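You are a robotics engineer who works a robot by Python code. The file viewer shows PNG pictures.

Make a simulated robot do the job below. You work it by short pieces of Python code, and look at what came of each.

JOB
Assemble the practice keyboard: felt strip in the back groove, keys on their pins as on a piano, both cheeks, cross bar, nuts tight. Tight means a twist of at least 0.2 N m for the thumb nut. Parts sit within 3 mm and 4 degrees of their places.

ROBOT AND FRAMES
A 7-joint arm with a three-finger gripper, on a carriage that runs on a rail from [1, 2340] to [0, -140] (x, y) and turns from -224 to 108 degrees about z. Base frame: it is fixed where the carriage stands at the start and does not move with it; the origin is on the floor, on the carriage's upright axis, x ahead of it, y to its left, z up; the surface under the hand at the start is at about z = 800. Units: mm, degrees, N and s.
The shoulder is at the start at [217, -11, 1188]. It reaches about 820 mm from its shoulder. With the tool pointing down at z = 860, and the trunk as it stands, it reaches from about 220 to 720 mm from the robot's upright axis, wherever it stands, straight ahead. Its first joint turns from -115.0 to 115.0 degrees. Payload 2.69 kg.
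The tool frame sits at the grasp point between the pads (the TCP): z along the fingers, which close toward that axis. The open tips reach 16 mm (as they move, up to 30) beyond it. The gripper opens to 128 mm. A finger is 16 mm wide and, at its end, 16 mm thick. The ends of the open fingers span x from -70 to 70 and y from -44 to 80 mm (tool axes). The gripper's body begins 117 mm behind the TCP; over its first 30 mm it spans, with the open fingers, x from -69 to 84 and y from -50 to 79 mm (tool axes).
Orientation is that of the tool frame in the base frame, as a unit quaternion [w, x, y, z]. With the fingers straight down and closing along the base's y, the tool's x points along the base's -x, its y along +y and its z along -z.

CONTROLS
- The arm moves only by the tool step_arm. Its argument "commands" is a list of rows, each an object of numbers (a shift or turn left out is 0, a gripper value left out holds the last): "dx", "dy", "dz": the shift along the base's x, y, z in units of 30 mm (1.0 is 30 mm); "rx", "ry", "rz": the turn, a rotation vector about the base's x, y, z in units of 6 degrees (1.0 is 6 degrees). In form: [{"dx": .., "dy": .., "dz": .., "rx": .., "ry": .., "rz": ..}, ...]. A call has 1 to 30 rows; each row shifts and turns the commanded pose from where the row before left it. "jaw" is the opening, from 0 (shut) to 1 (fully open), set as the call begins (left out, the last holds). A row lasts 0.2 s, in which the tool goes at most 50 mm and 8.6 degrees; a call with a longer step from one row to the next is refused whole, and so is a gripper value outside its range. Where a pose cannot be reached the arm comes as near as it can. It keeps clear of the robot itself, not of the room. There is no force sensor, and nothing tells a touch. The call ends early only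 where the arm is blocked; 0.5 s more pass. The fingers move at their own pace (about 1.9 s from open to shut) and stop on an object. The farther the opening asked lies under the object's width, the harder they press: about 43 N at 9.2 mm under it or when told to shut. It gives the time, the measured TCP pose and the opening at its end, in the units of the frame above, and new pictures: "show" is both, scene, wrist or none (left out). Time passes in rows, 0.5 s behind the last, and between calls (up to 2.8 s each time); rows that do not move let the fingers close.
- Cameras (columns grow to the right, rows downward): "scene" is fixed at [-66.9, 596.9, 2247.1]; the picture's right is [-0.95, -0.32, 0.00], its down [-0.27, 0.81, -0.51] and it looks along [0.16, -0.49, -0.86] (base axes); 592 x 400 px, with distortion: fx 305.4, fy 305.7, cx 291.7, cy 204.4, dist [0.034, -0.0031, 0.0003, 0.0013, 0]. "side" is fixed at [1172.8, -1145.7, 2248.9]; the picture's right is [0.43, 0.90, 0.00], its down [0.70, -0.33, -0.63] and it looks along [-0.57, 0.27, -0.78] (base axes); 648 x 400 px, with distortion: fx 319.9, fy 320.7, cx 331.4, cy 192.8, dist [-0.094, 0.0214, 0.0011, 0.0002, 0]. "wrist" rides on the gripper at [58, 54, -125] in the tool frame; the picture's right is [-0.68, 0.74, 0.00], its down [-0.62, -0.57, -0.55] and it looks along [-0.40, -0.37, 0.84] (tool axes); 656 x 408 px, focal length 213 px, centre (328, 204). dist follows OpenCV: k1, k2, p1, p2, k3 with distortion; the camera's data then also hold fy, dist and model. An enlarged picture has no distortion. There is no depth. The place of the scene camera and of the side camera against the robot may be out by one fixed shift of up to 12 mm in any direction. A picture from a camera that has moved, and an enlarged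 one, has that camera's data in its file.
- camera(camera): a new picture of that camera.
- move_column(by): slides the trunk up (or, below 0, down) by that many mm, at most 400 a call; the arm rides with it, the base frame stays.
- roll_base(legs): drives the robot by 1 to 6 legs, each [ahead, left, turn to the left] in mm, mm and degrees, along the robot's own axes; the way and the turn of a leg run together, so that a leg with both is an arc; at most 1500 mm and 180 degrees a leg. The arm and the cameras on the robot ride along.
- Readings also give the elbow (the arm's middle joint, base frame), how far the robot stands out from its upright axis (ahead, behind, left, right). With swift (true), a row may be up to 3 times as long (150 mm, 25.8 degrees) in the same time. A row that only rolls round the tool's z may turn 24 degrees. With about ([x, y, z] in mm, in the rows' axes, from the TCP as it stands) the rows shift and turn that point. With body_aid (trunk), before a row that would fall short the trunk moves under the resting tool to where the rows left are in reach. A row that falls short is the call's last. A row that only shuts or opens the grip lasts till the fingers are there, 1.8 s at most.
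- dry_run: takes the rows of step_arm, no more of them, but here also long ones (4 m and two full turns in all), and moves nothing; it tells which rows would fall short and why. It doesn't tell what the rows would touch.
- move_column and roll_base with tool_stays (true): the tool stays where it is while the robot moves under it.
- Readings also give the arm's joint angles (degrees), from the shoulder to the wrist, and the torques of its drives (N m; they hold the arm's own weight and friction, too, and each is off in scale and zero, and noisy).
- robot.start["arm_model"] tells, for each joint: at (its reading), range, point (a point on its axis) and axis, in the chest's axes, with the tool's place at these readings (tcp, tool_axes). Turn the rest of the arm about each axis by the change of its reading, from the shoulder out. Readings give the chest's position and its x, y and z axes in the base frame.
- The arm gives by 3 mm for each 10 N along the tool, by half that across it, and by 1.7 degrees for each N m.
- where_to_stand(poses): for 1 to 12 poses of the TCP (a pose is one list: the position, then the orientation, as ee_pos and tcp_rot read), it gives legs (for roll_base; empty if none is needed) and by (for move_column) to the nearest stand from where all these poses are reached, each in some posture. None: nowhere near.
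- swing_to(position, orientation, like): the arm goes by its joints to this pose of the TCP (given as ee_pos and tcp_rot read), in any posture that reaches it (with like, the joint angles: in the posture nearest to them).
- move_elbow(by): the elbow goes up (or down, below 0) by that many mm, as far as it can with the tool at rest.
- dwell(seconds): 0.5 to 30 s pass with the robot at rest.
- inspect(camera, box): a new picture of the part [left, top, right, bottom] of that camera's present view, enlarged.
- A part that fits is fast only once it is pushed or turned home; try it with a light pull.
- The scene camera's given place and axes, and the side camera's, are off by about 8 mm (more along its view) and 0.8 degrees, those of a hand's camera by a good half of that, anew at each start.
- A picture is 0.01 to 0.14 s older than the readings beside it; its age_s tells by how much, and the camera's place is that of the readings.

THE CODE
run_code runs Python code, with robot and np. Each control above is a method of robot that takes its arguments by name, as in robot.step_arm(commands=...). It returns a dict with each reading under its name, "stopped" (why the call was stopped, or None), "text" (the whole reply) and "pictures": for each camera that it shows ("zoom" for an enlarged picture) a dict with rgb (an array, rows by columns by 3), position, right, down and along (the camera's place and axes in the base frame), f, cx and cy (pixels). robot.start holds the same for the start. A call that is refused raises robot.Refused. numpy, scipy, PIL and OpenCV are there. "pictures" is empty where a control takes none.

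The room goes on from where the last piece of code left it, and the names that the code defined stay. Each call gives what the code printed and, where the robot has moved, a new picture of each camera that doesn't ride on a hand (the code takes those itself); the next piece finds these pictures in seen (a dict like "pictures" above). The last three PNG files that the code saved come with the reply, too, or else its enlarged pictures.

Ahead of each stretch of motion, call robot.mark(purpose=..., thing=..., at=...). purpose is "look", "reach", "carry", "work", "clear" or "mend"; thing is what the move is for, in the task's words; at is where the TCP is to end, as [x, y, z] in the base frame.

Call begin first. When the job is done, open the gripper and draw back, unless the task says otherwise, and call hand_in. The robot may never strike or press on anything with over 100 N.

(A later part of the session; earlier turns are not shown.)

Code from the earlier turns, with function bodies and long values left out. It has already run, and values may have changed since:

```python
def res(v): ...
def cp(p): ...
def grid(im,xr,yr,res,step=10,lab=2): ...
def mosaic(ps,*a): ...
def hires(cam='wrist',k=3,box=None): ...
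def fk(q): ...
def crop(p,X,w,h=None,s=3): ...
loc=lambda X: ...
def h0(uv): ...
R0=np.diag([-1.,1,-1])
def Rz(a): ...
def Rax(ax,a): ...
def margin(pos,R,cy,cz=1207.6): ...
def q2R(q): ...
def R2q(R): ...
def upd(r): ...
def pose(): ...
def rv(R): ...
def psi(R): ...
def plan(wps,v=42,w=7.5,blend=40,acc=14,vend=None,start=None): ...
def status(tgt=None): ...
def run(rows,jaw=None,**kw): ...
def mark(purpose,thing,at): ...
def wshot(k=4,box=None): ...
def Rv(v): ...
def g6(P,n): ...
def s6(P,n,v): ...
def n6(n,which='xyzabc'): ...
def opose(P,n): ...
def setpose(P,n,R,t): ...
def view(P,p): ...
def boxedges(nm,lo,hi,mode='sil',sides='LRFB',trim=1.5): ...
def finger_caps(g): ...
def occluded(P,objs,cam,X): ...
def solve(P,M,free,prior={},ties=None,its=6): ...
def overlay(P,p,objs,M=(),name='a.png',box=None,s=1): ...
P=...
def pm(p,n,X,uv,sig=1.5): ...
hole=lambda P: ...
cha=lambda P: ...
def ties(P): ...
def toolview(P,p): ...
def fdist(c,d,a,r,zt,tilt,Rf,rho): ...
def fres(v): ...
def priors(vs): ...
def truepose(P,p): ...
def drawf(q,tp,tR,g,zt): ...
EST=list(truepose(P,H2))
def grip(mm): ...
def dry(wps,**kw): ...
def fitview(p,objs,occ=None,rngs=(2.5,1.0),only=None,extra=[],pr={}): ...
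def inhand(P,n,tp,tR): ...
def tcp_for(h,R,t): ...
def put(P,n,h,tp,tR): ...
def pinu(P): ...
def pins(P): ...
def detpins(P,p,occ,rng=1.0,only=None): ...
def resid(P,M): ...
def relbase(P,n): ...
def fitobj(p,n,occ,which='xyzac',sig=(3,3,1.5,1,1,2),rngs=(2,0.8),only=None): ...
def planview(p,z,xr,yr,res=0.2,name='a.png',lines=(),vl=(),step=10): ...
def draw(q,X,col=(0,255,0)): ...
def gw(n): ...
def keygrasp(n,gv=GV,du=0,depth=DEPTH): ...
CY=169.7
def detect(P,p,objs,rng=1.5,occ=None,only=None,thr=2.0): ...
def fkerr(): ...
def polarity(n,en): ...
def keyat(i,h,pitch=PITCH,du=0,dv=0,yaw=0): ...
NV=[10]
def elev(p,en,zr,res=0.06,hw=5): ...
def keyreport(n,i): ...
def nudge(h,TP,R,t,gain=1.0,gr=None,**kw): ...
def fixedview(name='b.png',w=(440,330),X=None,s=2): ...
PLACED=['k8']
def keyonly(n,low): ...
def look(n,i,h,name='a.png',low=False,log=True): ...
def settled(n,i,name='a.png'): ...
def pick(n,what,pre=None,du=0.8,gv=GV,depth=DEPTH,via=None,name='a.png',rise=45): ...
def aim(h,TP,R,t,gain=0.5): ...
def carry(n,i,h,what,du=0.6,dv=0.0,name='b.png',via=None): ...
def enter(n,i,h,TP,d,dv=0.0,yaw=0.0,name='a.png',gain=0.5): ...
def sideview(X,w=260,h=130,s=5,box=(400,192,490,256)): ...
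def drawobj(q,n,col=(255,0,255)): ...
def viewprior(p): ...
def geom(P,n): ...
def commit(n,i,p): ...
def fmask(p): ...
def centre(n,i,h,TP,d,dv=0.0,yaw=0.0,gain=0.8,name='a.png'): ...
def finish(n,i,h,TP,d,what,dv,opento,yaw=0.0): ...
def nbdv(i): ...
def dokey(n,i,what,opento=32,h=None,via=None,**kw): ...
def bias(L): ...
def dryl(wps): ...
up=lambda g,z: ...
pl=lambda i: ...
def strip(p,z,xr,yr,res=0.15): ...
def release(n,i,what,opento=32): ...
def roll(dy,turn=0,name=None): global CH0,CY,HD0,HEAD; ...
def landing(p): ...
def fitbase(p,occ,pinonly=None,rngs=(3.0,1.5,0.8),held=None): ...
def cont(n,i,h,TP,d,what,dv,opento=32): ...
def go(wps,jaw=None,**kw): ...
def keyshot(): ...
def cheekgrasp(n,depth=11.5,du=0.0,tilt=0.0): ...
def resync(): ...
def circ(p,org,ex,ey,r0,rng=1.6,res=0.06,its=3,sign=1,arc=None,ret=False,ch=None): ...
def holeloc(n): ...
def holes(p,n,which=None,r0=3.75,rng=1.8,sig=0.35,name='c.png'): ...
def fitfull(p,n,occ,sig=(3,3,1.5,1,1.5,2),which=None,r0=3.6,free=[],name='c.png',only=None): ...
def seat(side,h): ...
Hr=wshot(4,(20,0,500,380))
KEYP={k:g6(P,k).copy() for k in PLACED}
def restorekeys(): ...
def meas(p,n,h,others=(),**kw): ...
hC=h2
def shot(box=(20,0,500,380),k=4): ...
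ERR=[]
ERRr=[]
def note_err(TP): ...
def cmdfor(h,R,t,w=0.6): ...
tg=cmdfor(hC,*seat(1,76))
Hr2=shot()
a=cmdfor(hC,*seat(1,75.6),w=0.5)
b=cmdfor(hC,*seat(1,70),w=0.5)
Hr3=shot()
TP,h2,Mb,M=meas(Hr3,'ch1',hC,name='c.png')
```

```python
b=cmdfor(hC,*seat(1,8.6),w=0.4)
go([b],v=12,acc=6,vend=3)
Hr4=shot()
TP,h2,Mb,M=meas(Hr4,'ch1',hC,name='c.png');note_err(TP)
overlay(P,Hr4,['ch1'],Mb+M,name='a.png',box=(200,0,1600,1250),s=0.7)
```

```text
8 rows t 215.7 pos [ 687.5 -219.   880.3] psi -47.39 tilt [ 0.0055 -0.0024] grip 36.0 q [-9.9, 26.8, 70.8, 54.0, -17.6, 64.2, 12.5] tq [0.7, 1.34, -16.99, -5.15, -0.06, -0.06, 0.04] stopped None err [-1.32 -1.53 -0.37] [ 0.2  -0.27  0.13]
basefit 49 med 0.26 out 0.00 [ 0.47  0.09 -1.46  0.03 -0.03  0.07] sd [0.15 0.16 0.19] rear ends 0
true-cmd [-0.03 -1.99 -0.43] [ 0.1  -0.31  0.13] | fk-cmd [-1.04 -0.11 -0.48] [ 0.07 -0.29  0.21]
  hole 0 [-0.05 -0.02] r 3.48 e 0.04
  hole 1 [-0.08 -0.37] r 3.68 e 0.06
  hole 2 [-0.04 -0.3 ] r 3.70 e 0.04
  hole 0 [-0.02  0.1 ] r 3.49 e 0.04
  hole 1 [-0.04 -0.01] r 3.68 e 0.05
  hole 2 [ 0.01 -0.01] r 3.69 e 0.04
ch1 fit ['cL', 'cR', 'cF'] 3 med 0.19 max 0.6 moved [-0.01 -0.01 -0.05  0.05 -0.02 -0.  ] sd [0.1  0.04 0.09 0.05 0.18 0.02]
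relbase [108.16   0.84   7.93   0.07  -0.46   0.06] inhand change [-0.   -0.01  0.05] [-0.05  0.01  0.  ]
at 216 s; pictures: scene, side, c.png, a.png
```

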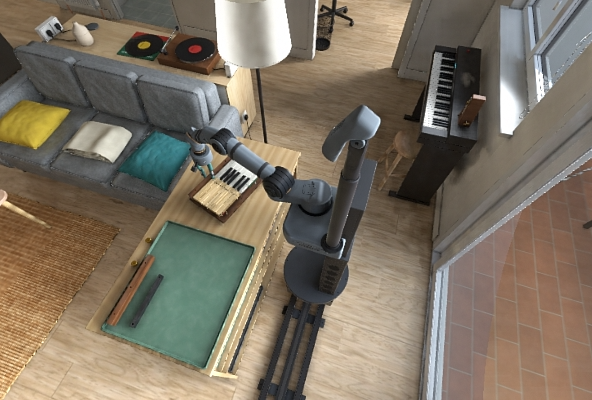

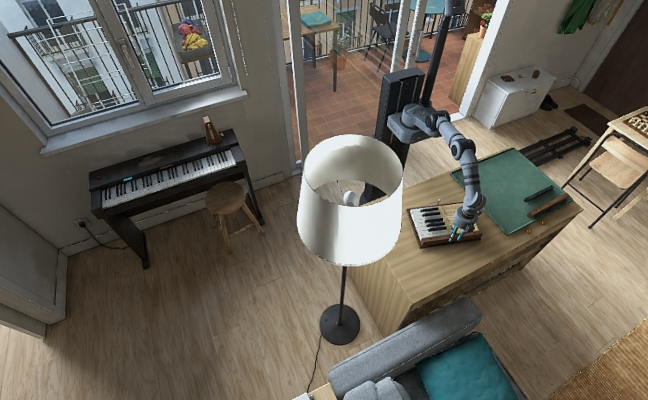

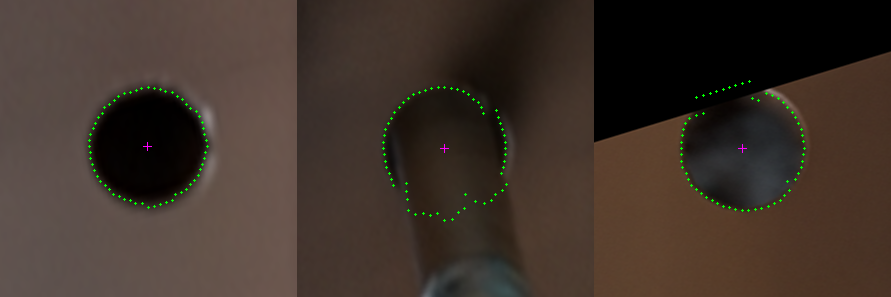

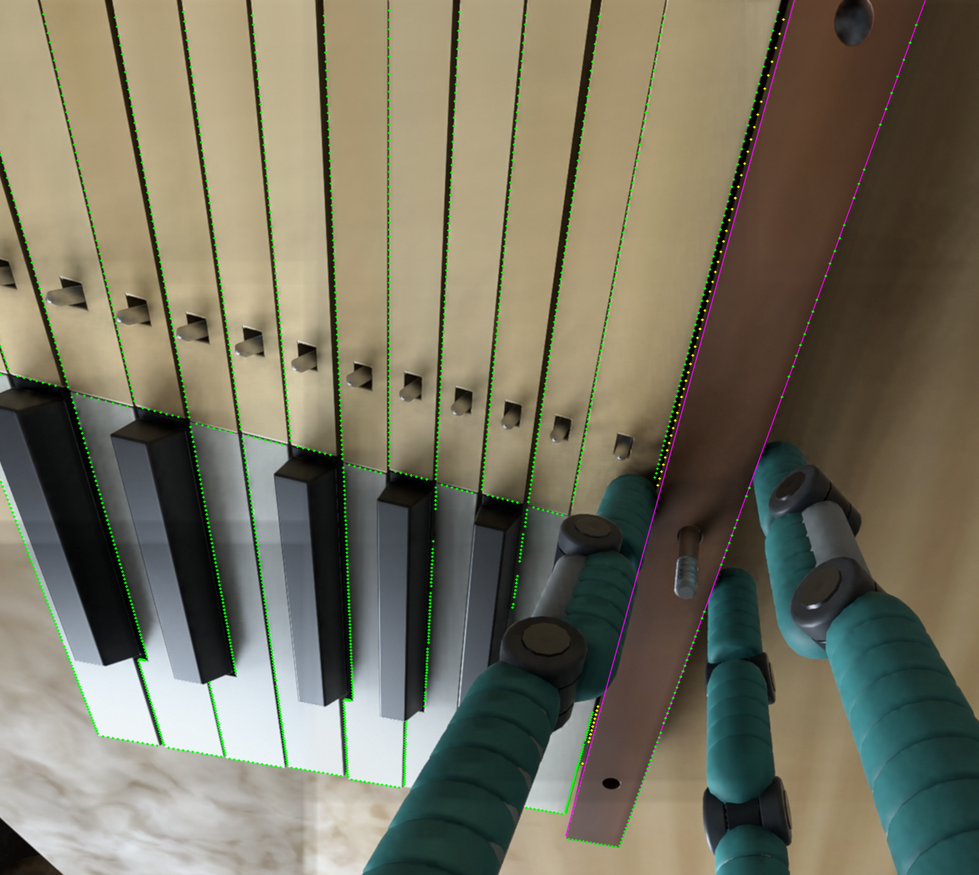

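```python
mark('clear','cheek',EST[0]+[0,0,60])
grip(45)
Hr5=shot()
setpose(P,'ch1',*seat(1,-0.5))
occ=['base','ch1']+PLACED
Mb=fitbase(Hr5,occ);restorekeys()
M=fitfull(Hr5,'ch1',occ,sig=(1,1,4,1,0.3,0.5),which=[0,2],only=lambda n,en:en!='cL')
print(relbase(P,'ch1').round(2))
overlay(P,Hr5,['ch1'],Mb+M,name='a.png',box=(200,0,1600,1250),s=0.7)
```

```text
t 216.3 pos [ 687.7 -219.   880.5] psi -47.39 tilt [ 0.0065 -0.005 ] grip 44.7 q [-9.8, 26.7, 70.9, 53.9, -17.6, 64.3, 12.5] tq [0.54, 1.39, -16.19, -4.52, -0.04, 0.02, -0.01] stopped None err [-1.12 -1.53 -0.17] [ 0.05 -0.32  0.13]
basefit 49 med 0.27 out 0.00 [ 0.56  0.07 -1.71  0.04  0.01  0.07] sd [0.15 0.16 0.19] rear ends 0
  hole 0 [-0.07  0.07] r 3.50 e 0.04
  hole 2 [-0.07  0.02] r 3.65 e 0.05
  hole 0 [-0.05  0.06] r 3.50 e 0.04
  hole 2 [-0.01 -0.  ] r 3.65 e 0.05
ch1 fit ['cR', 'cF'] 2 med 0.29 max 0.7 moved [ 0.23 -0.05  0.7   0.02 -0.01  0.01] sd [0.18 0.07 0.34 0.17 0.28 0.03]
[108.     0.76   0.2    0.02  -0.01   0.01]
at 216 s; pictures: scene, side, c.png, a.png
```

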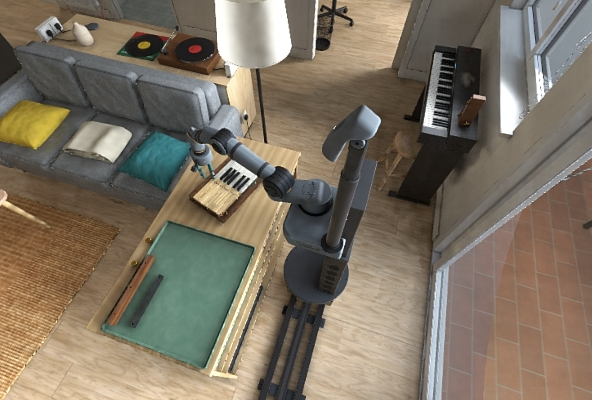

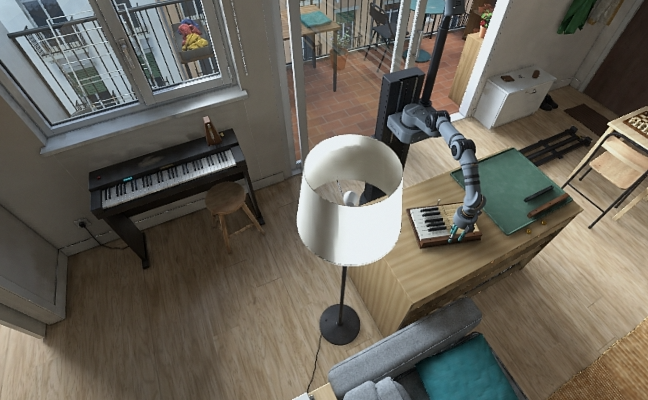

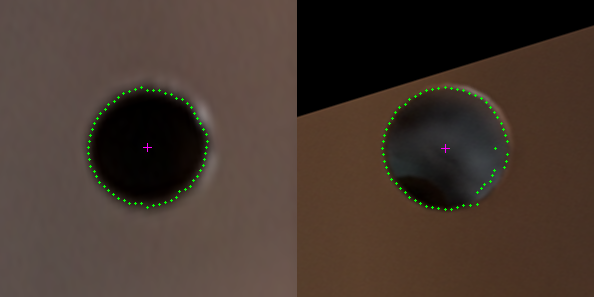

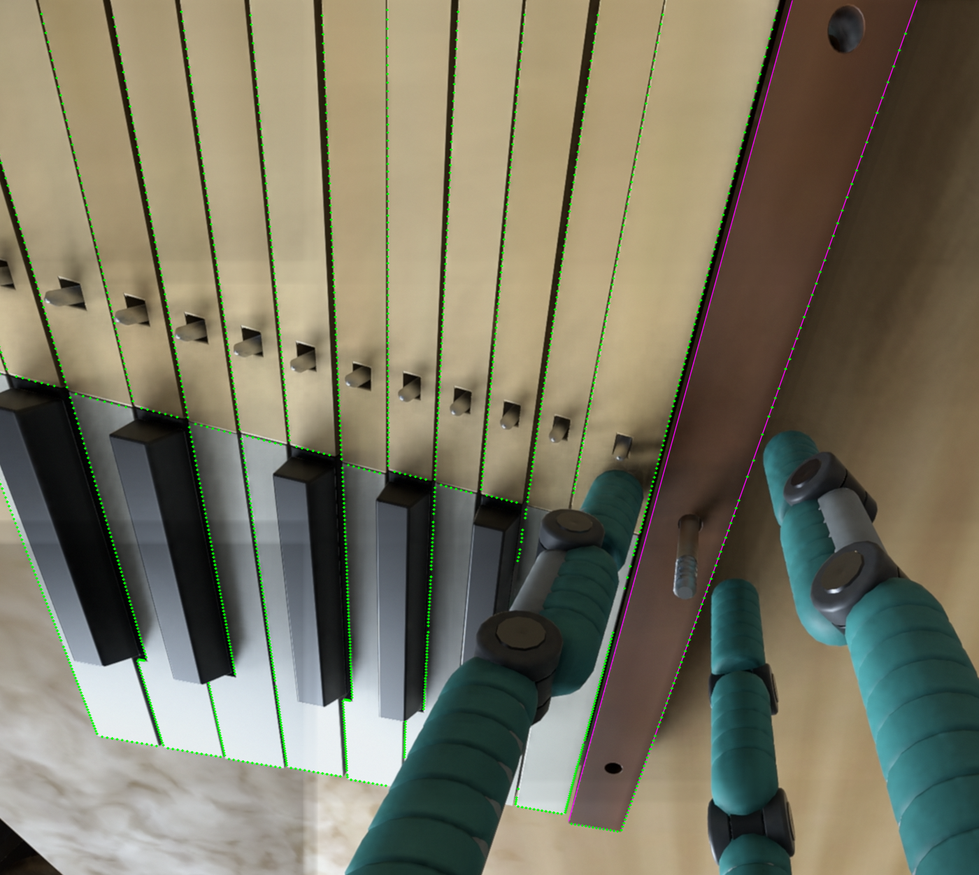

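```python
setpose(P,'ch1',*seat(1,0.0))
def cheekgrasp2(tilt,dv=18,depth=11.5):
    a,b=cheekgrasp('ch2',depth=depth,tilt=tilt);return a+[0,dv,0],b
for tl in (5,6,7,8,9):
    g=cheekgrasp2(tl);print(tl,g[0].round(1),round(margin(g[0],g[1],469),1),round(margin(g[0]+[0,0,45],g[1],469),1))
g2=cheekgrasp2(7.5);cy2=465;dy=cy2-CY
u1=(EST[0]+[0,0,62],EST[1]);pre=(g2[0]-g2[1][:,2]*55+[0,-dy,0],g2[1]);print(u1[0],pre[0])
dryl([u1,pre,(g2[0]+[0,-dy,0],g2[1])])
```

```text
5 [761.2 468.8 863.8] 0.7 4.3
6 [760.7 468.8 863.8] 6.0 9.7
7 [760.1 468.8 863.9] 11.3 15.1
8 [759.6 468.8 863.9] 16.6 20.4
9 [759.1 468.8 864. ] 21.9 25.8
[ 688.81984838 -217.47094504  942.67121277] [752.69487964 -89.81587166 918.43207402]
every row is in reach
at 216 s; pictures: scene, side
```

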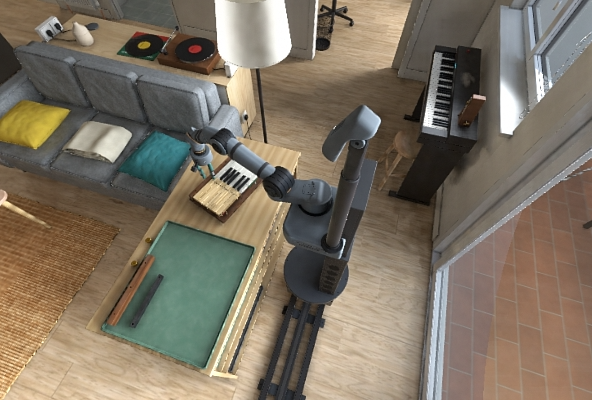

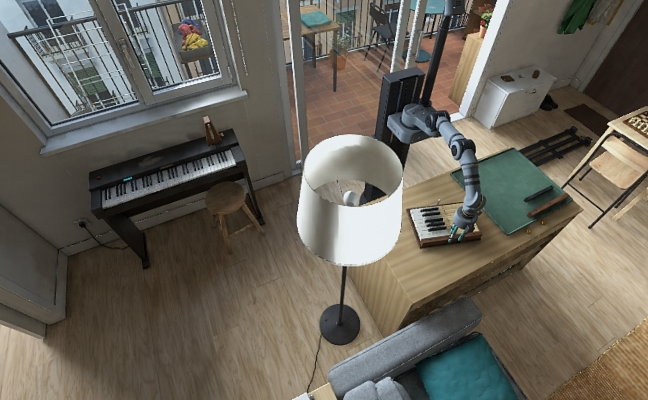

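```python
mark('reach','cheek',g2[0])
go([u1,pre],blend=20,jaw=52/128.1)
roll(dy);resync()
ERR.clear();ERRr.clear()
Hd=shot((100,0,520,380))
occ=['ch2','bar']
M=fitview(Hd,['ch2','bar'],occ=occ,pr=viewprior(Hd))
TP=landing(Hd)
H=holes(Hd,'ch2',r0=3.6)
overlay(P,Hd,['ch2','bar'],M[0],name='a.png',s=0.7)
```

```text
8 rows t 218.4 pos [749.6 -88.5 918.1] psi -30.30 tilt [ 0.134  -0.0009] grip 52.0 q [-14.6, 17.7, 68.6, 49.5, -16.7, 63.6, 8.9] tq [0.21, 1.94, -16.89, -4.87, 0.09, -0.26, -0.03] stopped None err [-3.09  1.32 -0.33] [-0.03 -0.2  -0.14]
chest [-0.4, 466.4, 1203.5] -0.45 None t 221.7 pos [750.8 474.3 920.5] psi -30.19 tilt [0.1326 0.0017] grip 52.0 q [-14.5, 17.7, 68.5, 49.5, -16.6, 63.6, 8.9] tq [0.2, 1.19, -16.44, -5.07, 0.13, -0.17, -0.03] stopped None err [-1.88  3.21  2.07] [ 0.1  -0.12 -0.18]
fit 6 med 0.34 out 0.00 [ 0.06 -0.29  0.93 -0.03 -0.05 -0.04]
true-cmd [-0.46  2.37 -0.77] [-0.04  0.   -0.01] | fk-cmd [-0.45 -0.7  -0.7 ] [-0.03 -0.05 -0.04]
  hole 0 [-0.28  0.04] r 3.42 e 0.06
  hole 1 [-0.19 -0.45] r 3.52 e 0.02
  hole 2 [-0.07 -0.76] r 3.58 e 0.02
at 222 s; pictures: scene, side, c.png, a.png
```

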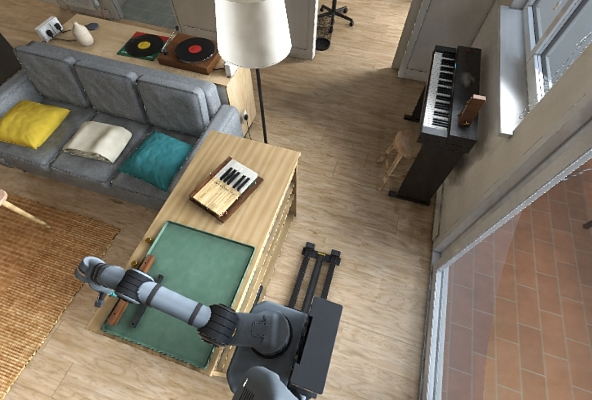

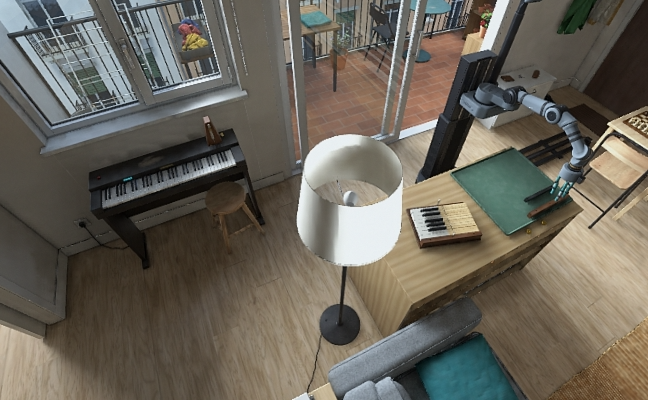

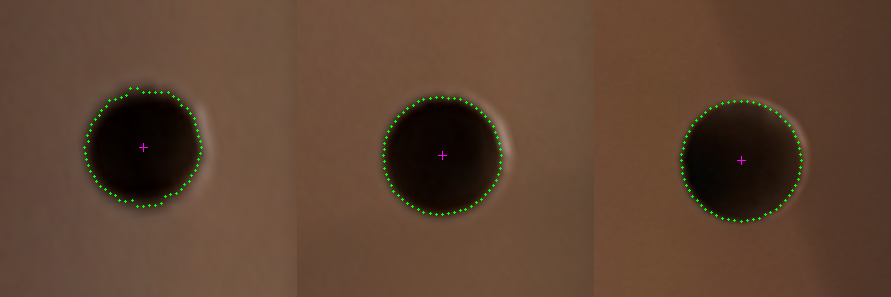

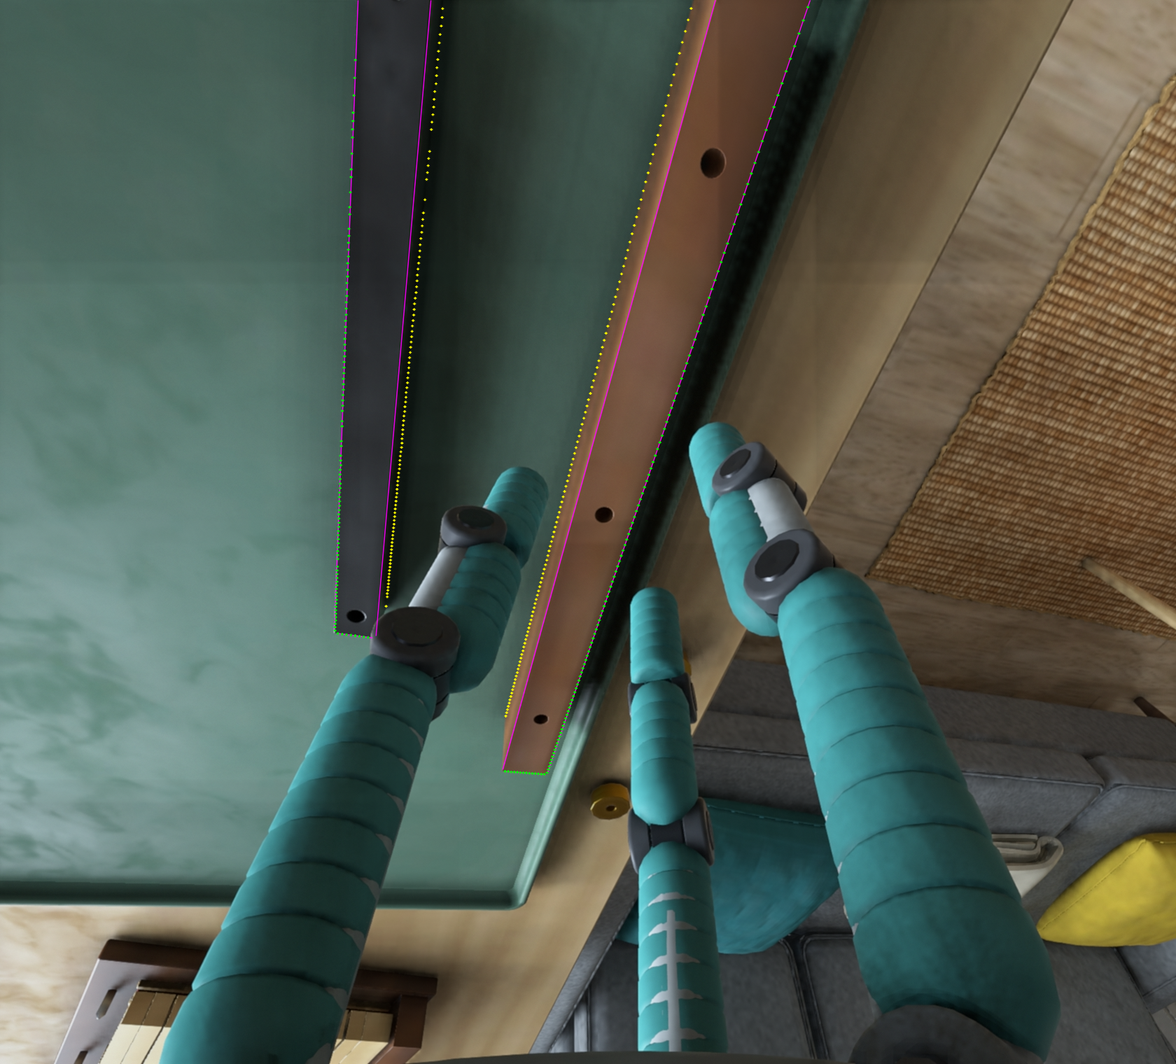

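```python
go([(g2[0]+[0.8,-2.3,-0.3],g2[1])],v=18,acc=9,vend=6)
Hd2=shot((100,0,520,380))
M=fitview(Hd2,['ch2','bar'],occ=occ,pr=viewprior(Hd2))
TP=landing(Hd2);print('vs wanted',(TP[0]-g2[0]).round(2))
if np.linalg.norm(TP[0]-g2[0])<3.5:
    grip(28.5)
    Gd=shot((100,0,520,380))
    M=fitview(Gd,['bar'],occ=occ,pr=viewprior(Gd))
    TPg=landing(Gd)
    put(P,'ch2',(hC[0],hC[1]+hC[0]@[0,-15.5,-0.5]),*TPg)
    overlay(P,Gd,['ch2','bar'],M[0],name='a.png',s=0.7)
```

```text
6 rows t 223.2 pos [759.4 468.5 861.4] psi -30.18 tilt [ 0.1321 -0.0002] grip 52.0 q [-11.1, 13.9, 78.9, 40.8, -16.1, 61.7, 9.8] tq [-0.09, 1.86, -16.96, -4.68, 0.09, -0.26, -0.02] stopped None err [-1.27  2.02 -2.2 ] [-0.01 -0.09 -0.03]
fit 6 med 0.21 out 0.08 [ 0.02  1.66 -0.02 -0.07 -0.01 -0.02]
true-cmd [-1.49  3.03 -2.61] [ 0.03 -0.08 -0.07] | fk-cmd [-1.94 -0.26 -2.2 ] [-0.   -0.09 -0.03]
vs wanted [-0.69  0.73 -2.91]
t 224.6 pos [760.5 469.  861.8] psi -30.18 tilt [0.1302 0.0003] grip 36.2 q [-10.6, 13.2, 79.3, 39.7, -16.4, 62.7, 9.7] tq [-0.09, 1.87, -17.31, -4.99, 0.09, -0.38, 0.01] stopped None err [-0.17  2.52 -1.8 ] [ 0.02  0.02 -0.03]
fit 3 med 0.12 out 0.17 [-1.03  0.26  0.31 -0.02 -0.07 -0.02]
true-cmd [-0.88  2.95 -2.07] [ 0.04  0.06 -0.09] | fk-cmd [-1.06  0.34 -1.61] [ 0.05  0.04 -0.04]
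at 225 s; pictures: scene, side, a.png
```

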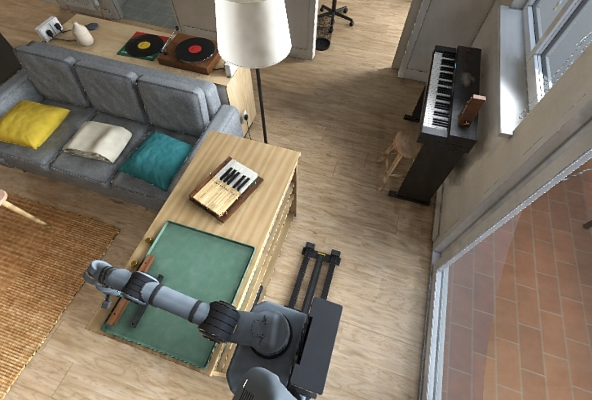

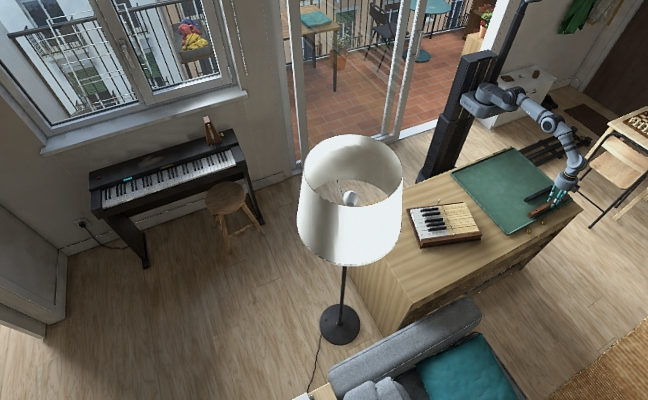

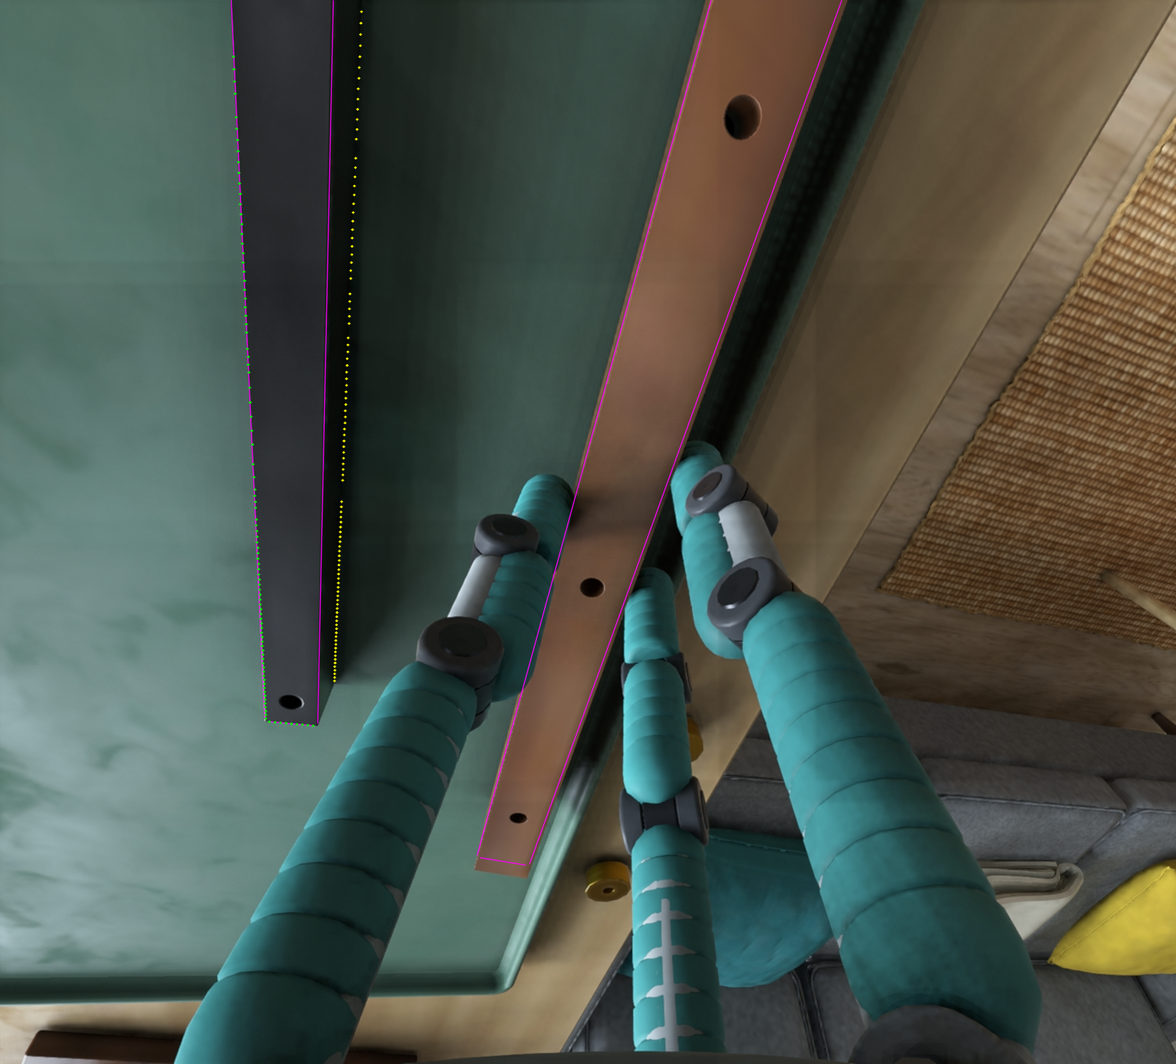

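```python
put(P,'ch2',(hC[0],hC[1]+hC[0]@[0,-16.5,4.5]),*TPg)
M=fitfull(Gd,'ch2',occ,sig=(3,3,3,1,3,2))
M=fitfull(Gd,'ch2',occ,sig=(3,3,3,1,3,2))
hD=inhand(P,'ch2',*TPg);print(hD[1].round(2),(hD[0].T@hD[1]).round(2),rv(hD[0]@(R0.T@Rz(30)).T).round(2),g6(P,'ch2').round(2))
overlay(P,Gd,['ch2'],M,name='a.png',box=(500,0,1400,1400),s=0.8)
tg=tcp_for(hD,*seat(-1,76));print(tg[0].round(1),psi(tg[1]))
for cy in (300,250,200,150,100): print(cy,round(margin(tg[0],tg[1],cy),1),round(margin(tg[0]-[0,0,67],tg[1],cy),1),round(margin(tg[0]+[0,0,20],tg[1],cy),1))
```

```text
hole 0 [-0.11  0.42] r 3.48 e 0.05
  hole 1 [-0.11  0.37] r 3.58 e 0.02
  hole 2 [-0.08  0.1 ] r 3.61 e 0.04
  hole 0 [-0.04  0.18] r 3.48 e 0.05
  hole 1 [-0.04  0.  ] r 3.59 e 0.02
  hole 2 [-0.01  0.  ] r 3.62 e 0.02
ch2 fit ['cL', 'cR', 'cF'] 3 med 0.20 max 1.4 moved [-0.09  0.35  0.28 -0.14  0.16 -0.01] sd [0.11 0.04 0.11 0.05 0.18 0.02]
  hole 0 [-0.09  0.31] r 3.48 e 0.05
  hole 1 [-0.1   0.07] r 3.58 e 0.02
  hole 2 [-0.07 -0.26] r 3.61 e 0.02
  hole 0 [-0.04  0.18] r 3.48 e 0.05
  hole 1 [-0.04 -0.  ] r 3.59 e 0.02
  hole 2 [-0.01 -0.01] r 3.62 e 0.02
ch2 fit ['cL', 'cR', 'cF'] 3 med 0.21 max 1.4 moved [ 0.   -0.   -0.01 -0.    0.    0.  ] sd [0.11 0.04 0.11 0.05 0.18 0.02]
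[ -3.89 -20.52  52.64] [ -6.82 -19.7  -52.66] [ 0.07  0.11 -0.14] [759.77 449.74 808.43   0.01  -7.31   0.11]
[ 487.7 -140.1  943.5] -47.46499670366401
300 68.1 65.9 67.1
250 102.9 100.7 102.0
200 135.4 133.2 134.4
150 165.1 162.8 164.1
100 191.4 189.1 190.4
at 225 s; pictures: c.png, a.png
```

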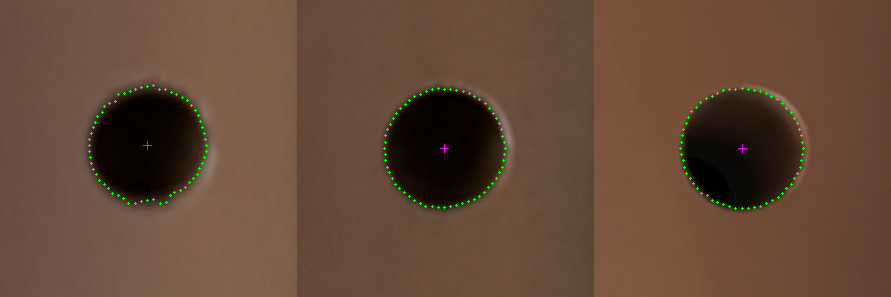

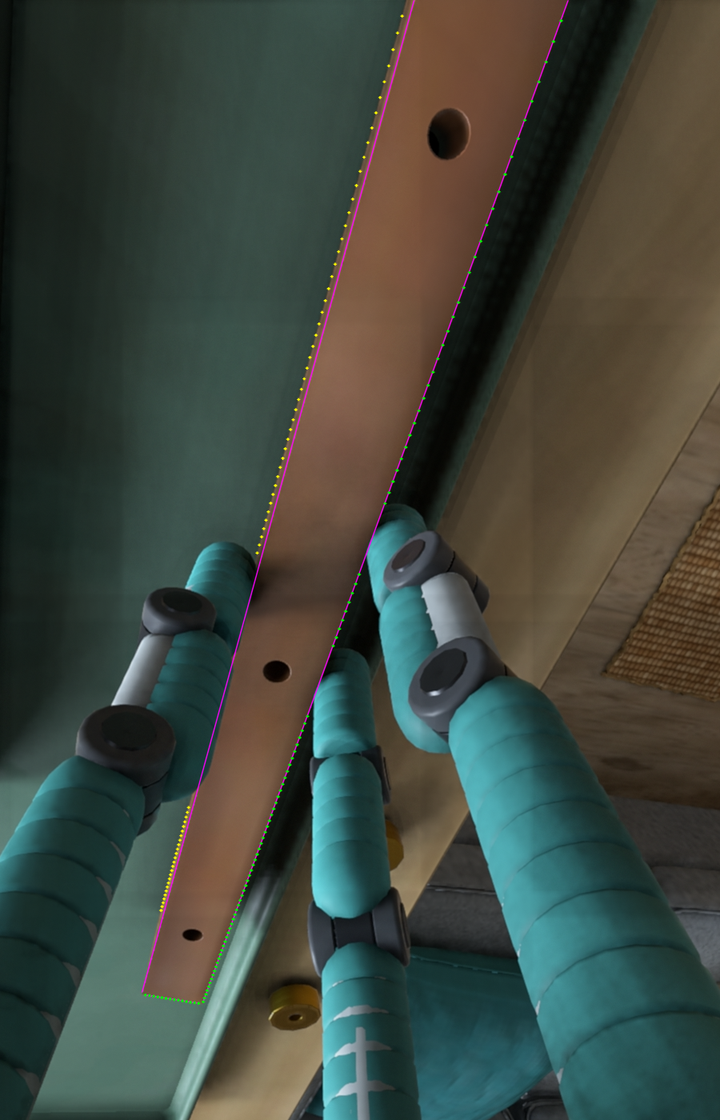

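```python
cy2=220;dy=cy2-CY
pre=(tg[0]+[0,-dy,16],tg[1]);up1=(EST[0]+[-8,0,75],EST[1])
dryl([up1,pre])
mark('carry','cheek',tcp_for(hD,*seat(-1,12.5))[0])
go([up1,pre],blend=55)
roll(dy);resync();ERR.clear();ERRr.clear()
Hl=shot((100,0,620,380))
TP,h2,Mb,M=meas(Hl,'ch2',hD,others=['ch1']);note_err(TP)
overlay(P,Hl,['ch2','ch1','base'],Mb+M,name='a.png',s=0.7)
```

```text
every row is in reach
16 rows t 228.3 pos [487.2 109.3 958.8] psi -47.29 tilt [-0.0034 -0.0029] grip 35.8 q [5.4, 45.8, 48.5, 82.8, -15.3, 56.8, -19.3] tq [-0.01, 1.94, -14.82, -4.28, -0.15, -0.07, 0.05] stopped None err [-0.54  4.18 -0.69] [-0.13  0.33  0.18]
chest [0.2, 215.2, 1201.9] -0.52 None t 229.9 pos [ 487.3 -144.7  958.6] psi -47.54 tilt [0.0008 0.0018] grip 35.8 q [5.8, 45.5, 48.6, 82.5, -15.2, 57.2, -19.7] tq [-1.2, 1.04, -14.89, -4.27, 0.04, 0.07, 0.01] stopped None err [-0.27  2.01 -0.89] [ 0.14  0.08 -0.  ]
basefit 45 med 0.25 out 0.02 [-0.54  1.21  0.31 -0.03  0.03 -0.02] sd [0.13 0.14 0.11] rear ends 12
true-cmd [-0.17  1.66 -0.48] [ 0.09 -0.02 -0.01] | fk-cmd [-1.15 -0.36  1.1 ] [-0.01  0.03  0.1 ]
  hole 0 [-0.08  0.25] r 3.48 e 0.04
  hole 1 [-0.03  0.35] r 3.58 e 0.02
  hole 2 [-0.05  0.22] r 3.66 e 0.02
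  hole 0 [-0.04  0.09] r 3.47 e 0.04
  hole 1 [0.01 0.  ] r 3.57 e 0.02
  hole 2 [-0.02  0.  ] r 3.67 e 0.04
ch2 fit ['cL', 'cR', 'cF'] 3 med 0.20 max 0.8 moved [-0.01 -0.1  -0.08  0.   -0.06 -0.  ] sd [0.11 0.05 0.11 0.05 0.18 0.02]
relbase [-106.98   -3.01   90.72    0.19    0.09   -0.04] inhand change [-0.06 -0.08  0.08] [-0.04 -0.05  0.  ]
at 230 s; pictures: scene, side, c.png, a.png
```

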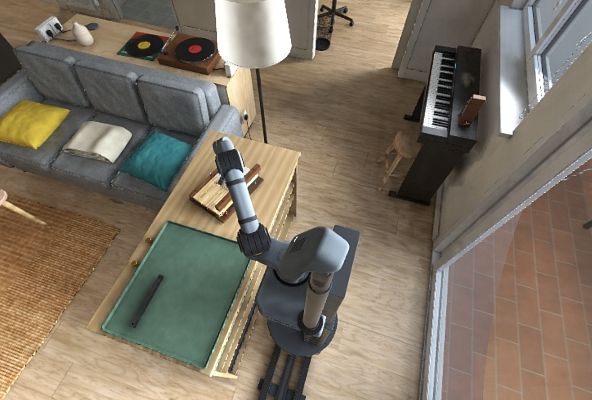

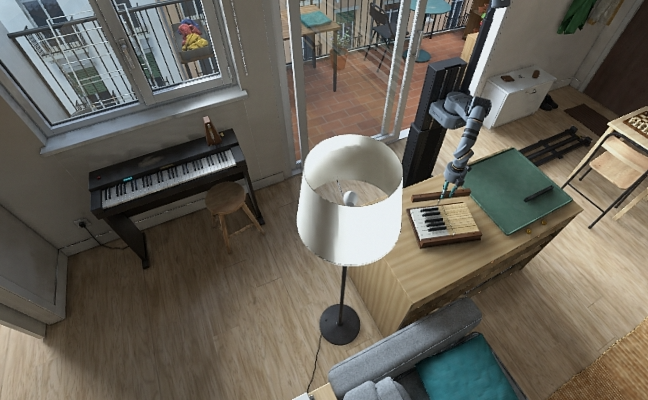

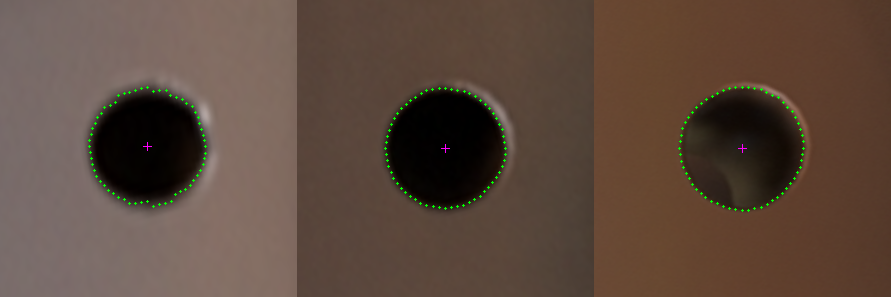

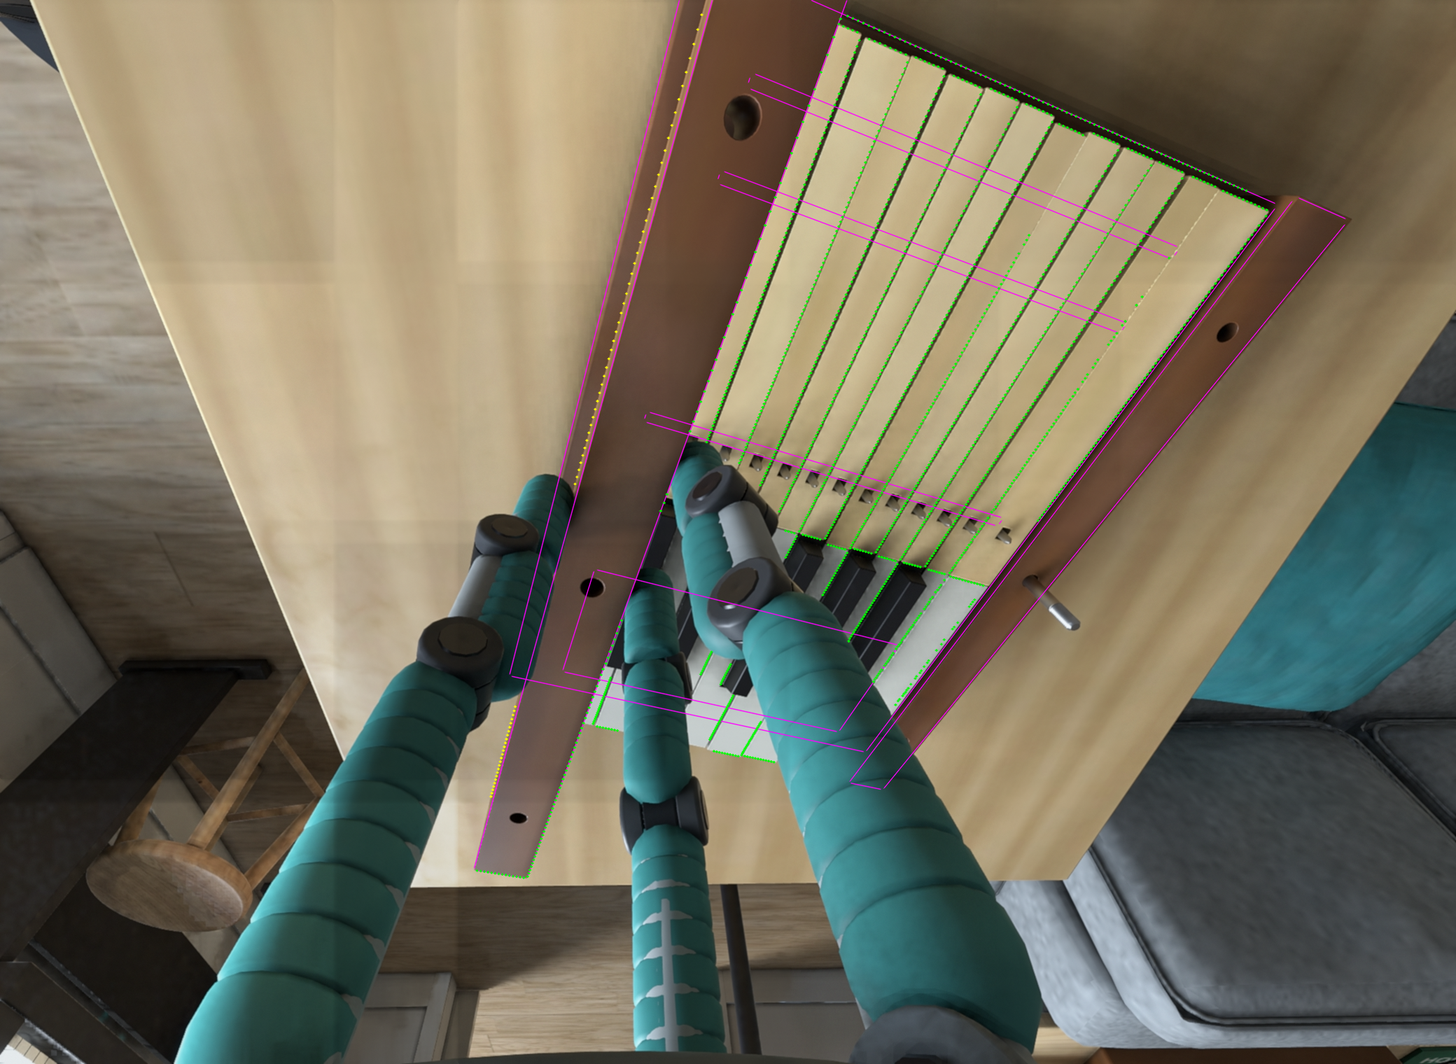

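```python
hD=h2
go([cmdfor(hD,*seat(-1,76.3))],v=12,acc=7,vend=4)
Hl2=shot((100,0,620,380))
TP,h2,Mb,M=meas(Hl2,'ch2',hD,others=['ch1']);note_err(TP)
```

```text
4 rows t 231.1 pos [ 485.9 -139.5  945.3] psi -47.39 tilt [0. 0.] grip 35.8 q [4.9, 46.3, 50.2, 83.2, -14.5, 54.4, -18.7] tq [-0.01, 1.65, -15.05, -4.31, -0.09, -0.09, 0.06] stopped None err [-2.08  2.15  0.97] [0.11 0.04 0.07]
basefit 49 med 0.28 out 0.01 [ 0.43 -0.23  0.46  0.09 -0.07  0.04] sd [0.13 0.13 0.11] rear ends 12
true-cmd [-0.79  0.99  0.15] [ 0.12  0.11 -0.01] | fk-cmd [-1.36 -1.32  0.97] [0.1  0.12 0.09]
  hole 0 [-0.08  0.26] r 3.48 e 0.04
  hole 1 [-0.04  0.35] r 3.57 e 0.02
  hole 2 [-0.05  0.27] r 3.66 e 0.04
  hole 0 [-0.04  0.08] r 3.47 e 0.04
  hole 1 [-0.01 -0.  ] r 3.58 e 0.02
  hole 2 [-0.01 -0.  ] r 3.67 e 0.02
ch2 fit ['cL', 'cR', 'cF'] 3 med 0.17 max 0.6 moved [-0.   -0.01 -0.01 -0.   -0.   -0.  ] sd [0.11 0.05 0.11 0.05 0.18 0.02]
relbase [-108.27   -0.1    76.93   -0.01    0.13   -0.  ] inhand change [-0.   -0.01  0.01] [-0. -0.  0.]
at 231 s; pictures: scene, side, c.png
```

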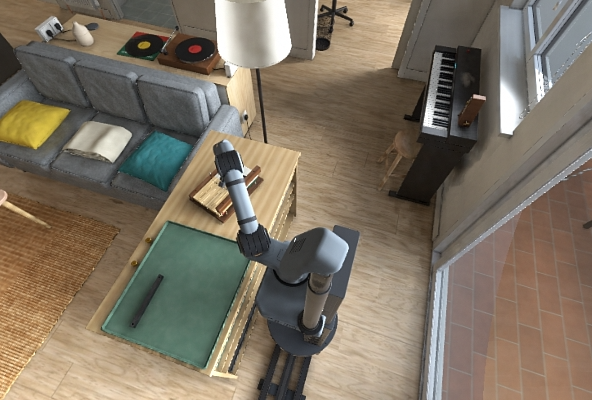

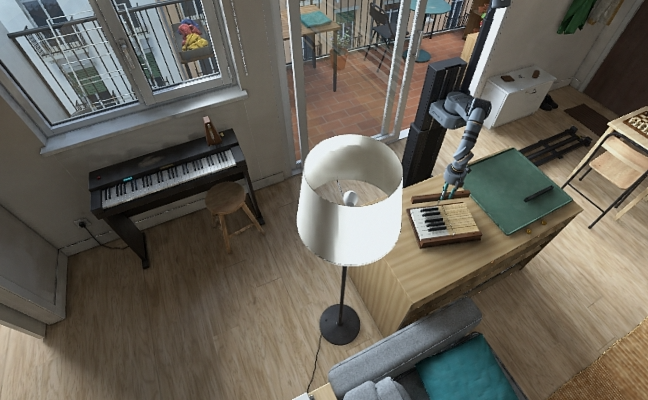

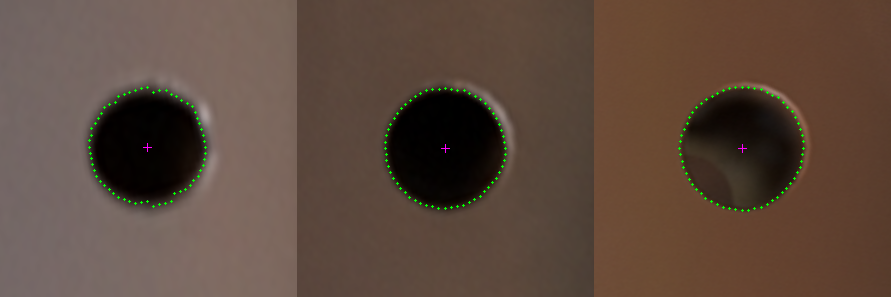

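```python
a=cmdfor(hD,*seat(-1,76),w=0.6);b=cmdfor(hD,*seat(-1,70),w=0.6)
go([a,b],v=3,acc=3,blend=0.8)
Hl3=shot((100,0,620,380))
TP,h2,Mb,M=meas(Hl3,'ch2',hD,others=['ch1']);note_err(TP)
```

```text
3 rows t 231.9 pos [ 487.9 -138.9  937.8] psi -47.44 tilt [ 0.0002 -0.0045] grip 35.8 q [4.6, 46.5, 51.0, 83.3, -14.2, 53.2, -18.1] tq [-0.18, 1.28, -14.69, -4.03, 0.01, 0.04, 0.07] stopped None err [-0.57  2.21  0.27] [-0.12  0.14  0.02]
basefit 48 med 0.30 out 0.00 [-0.79 -0.52 -0.4   0.03 -0.07 -0.05] sd [0.12 0.13 0.11] rear ends 12
true-cmd [-0.22  1.49  0.43] [ 0.06  0.19 -0.07] | fk-cmd [-0.98 -1.11  1.33] [ 0.01  0.18 -0.02]
  hole 0 [-0.07  0.35] r 3.48 e 0.04
  hole 1 [-0.05  0.57] r 3.57 e 0.02
  hole 2 [-0.08  0.42] r 3.66 e 0.03
  hole 0 [-0.03  0.09] r 3.48 e 0.04
  hole 1 [-0.    0.01] r 3.57 e 0.02
  hole 2 [-0.02 -0.01] r 3.67 e 0.04
ch2 fit ['cL', 'cR', 'cF'] 3 med 0.15 max 1.2 moved [ 0.   -0.   -0.    0.   -0.01 -0.  ] sd [0.11 0.05 0.11 0.05 0.18 0.02]
relbase [-107.55    1.14   70.45   -0.09    0.08   -0.06] inhand change [-0. -0.  0.] [-0.01 -0.01  0.  ]
at 232 s; pictures: scene, side, c.png
```

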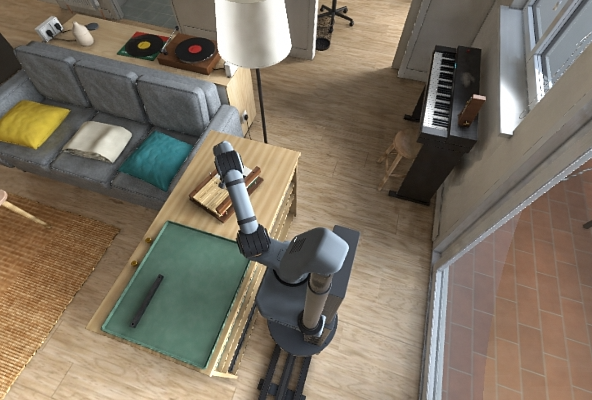

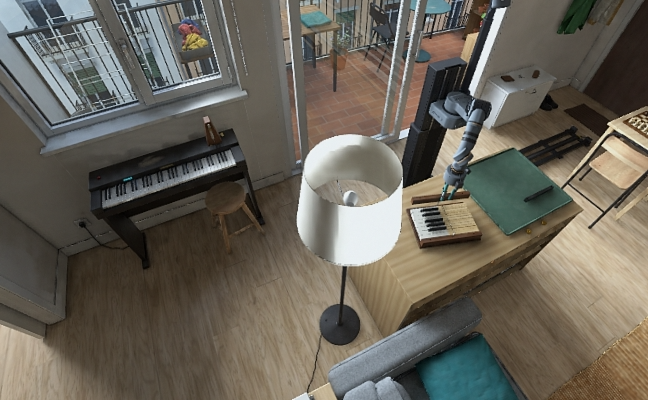

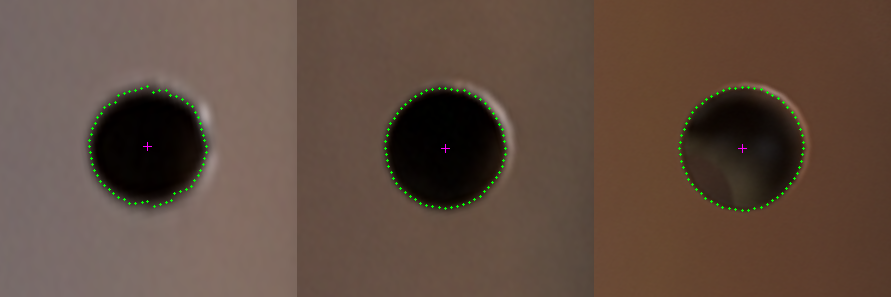

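```python
go([cmdfor(hD,*seat(-1,12.8),w=0.4)],v=12,acc=6,vend=3)
Hl4=shot((100,0,620,380))
TP,h2,Mb,M=meas(Hl4,'ch2',hD,others=['ch1'],which=[0,2]);note_err(TP)
overlay(P,Hl4,['ch2'],Mb+M,name='a.png',s=0.7)
```

```text
8 rows t 233.9 pos [ 487.1 -139.6  880.3] psi -47.29 tilt [ 0.0073 -0.0032] grip 35.8 q [3.9, 47.6, 58.7, 82.8, -11.3, 44.3, -16.4] tq [0.41, 2.07, -13.33, -2.73, -0.14, 0.64, 0.01] stopped None err [-1.03  1.81  0.14] [-0.09 -0.22  0.14]
basefit 44 med 0.30 out 0.02 [-0.69 -1.31 -0.45  0.03 -0.01 -0.05] sd [0.11 0.16 0.1 ] rear ends 8
true-cmd [-0.85  1.64 -0.03] [-0.07 -0.15  0.09] | fk-cmd [-1.31 -0.98  1.56] [-0.13 -0.14  0.14]
  hole 0 [-0.09  0.26] r 3.48 e 0.05
  hole 2 [-0.05  0.34] r 3.64 e 0.02
  hole 0 [-0.04  0.08] r 3.47 e 0.05
  hole 2 [-0.01 -0.  ] r 3.65 e 0.02
ch2 fit ['cL', 'cR', 'cF'] 2 med 0.24 max 0.6 moved [ 0.02 -0.12  0.18 -0.34 -0.08 -0.05] sd [0.11 0.05 0.34 0.15 0.2  0.03]
relbase [-107.95    0.62   12.73   -0.39   -0.39    0.08] inhand change [-0.1  -0.07 -0.18] [ 0.25 -0.24  0.05]
at 234 s; pictures: scene, side, c.png, a.png
```

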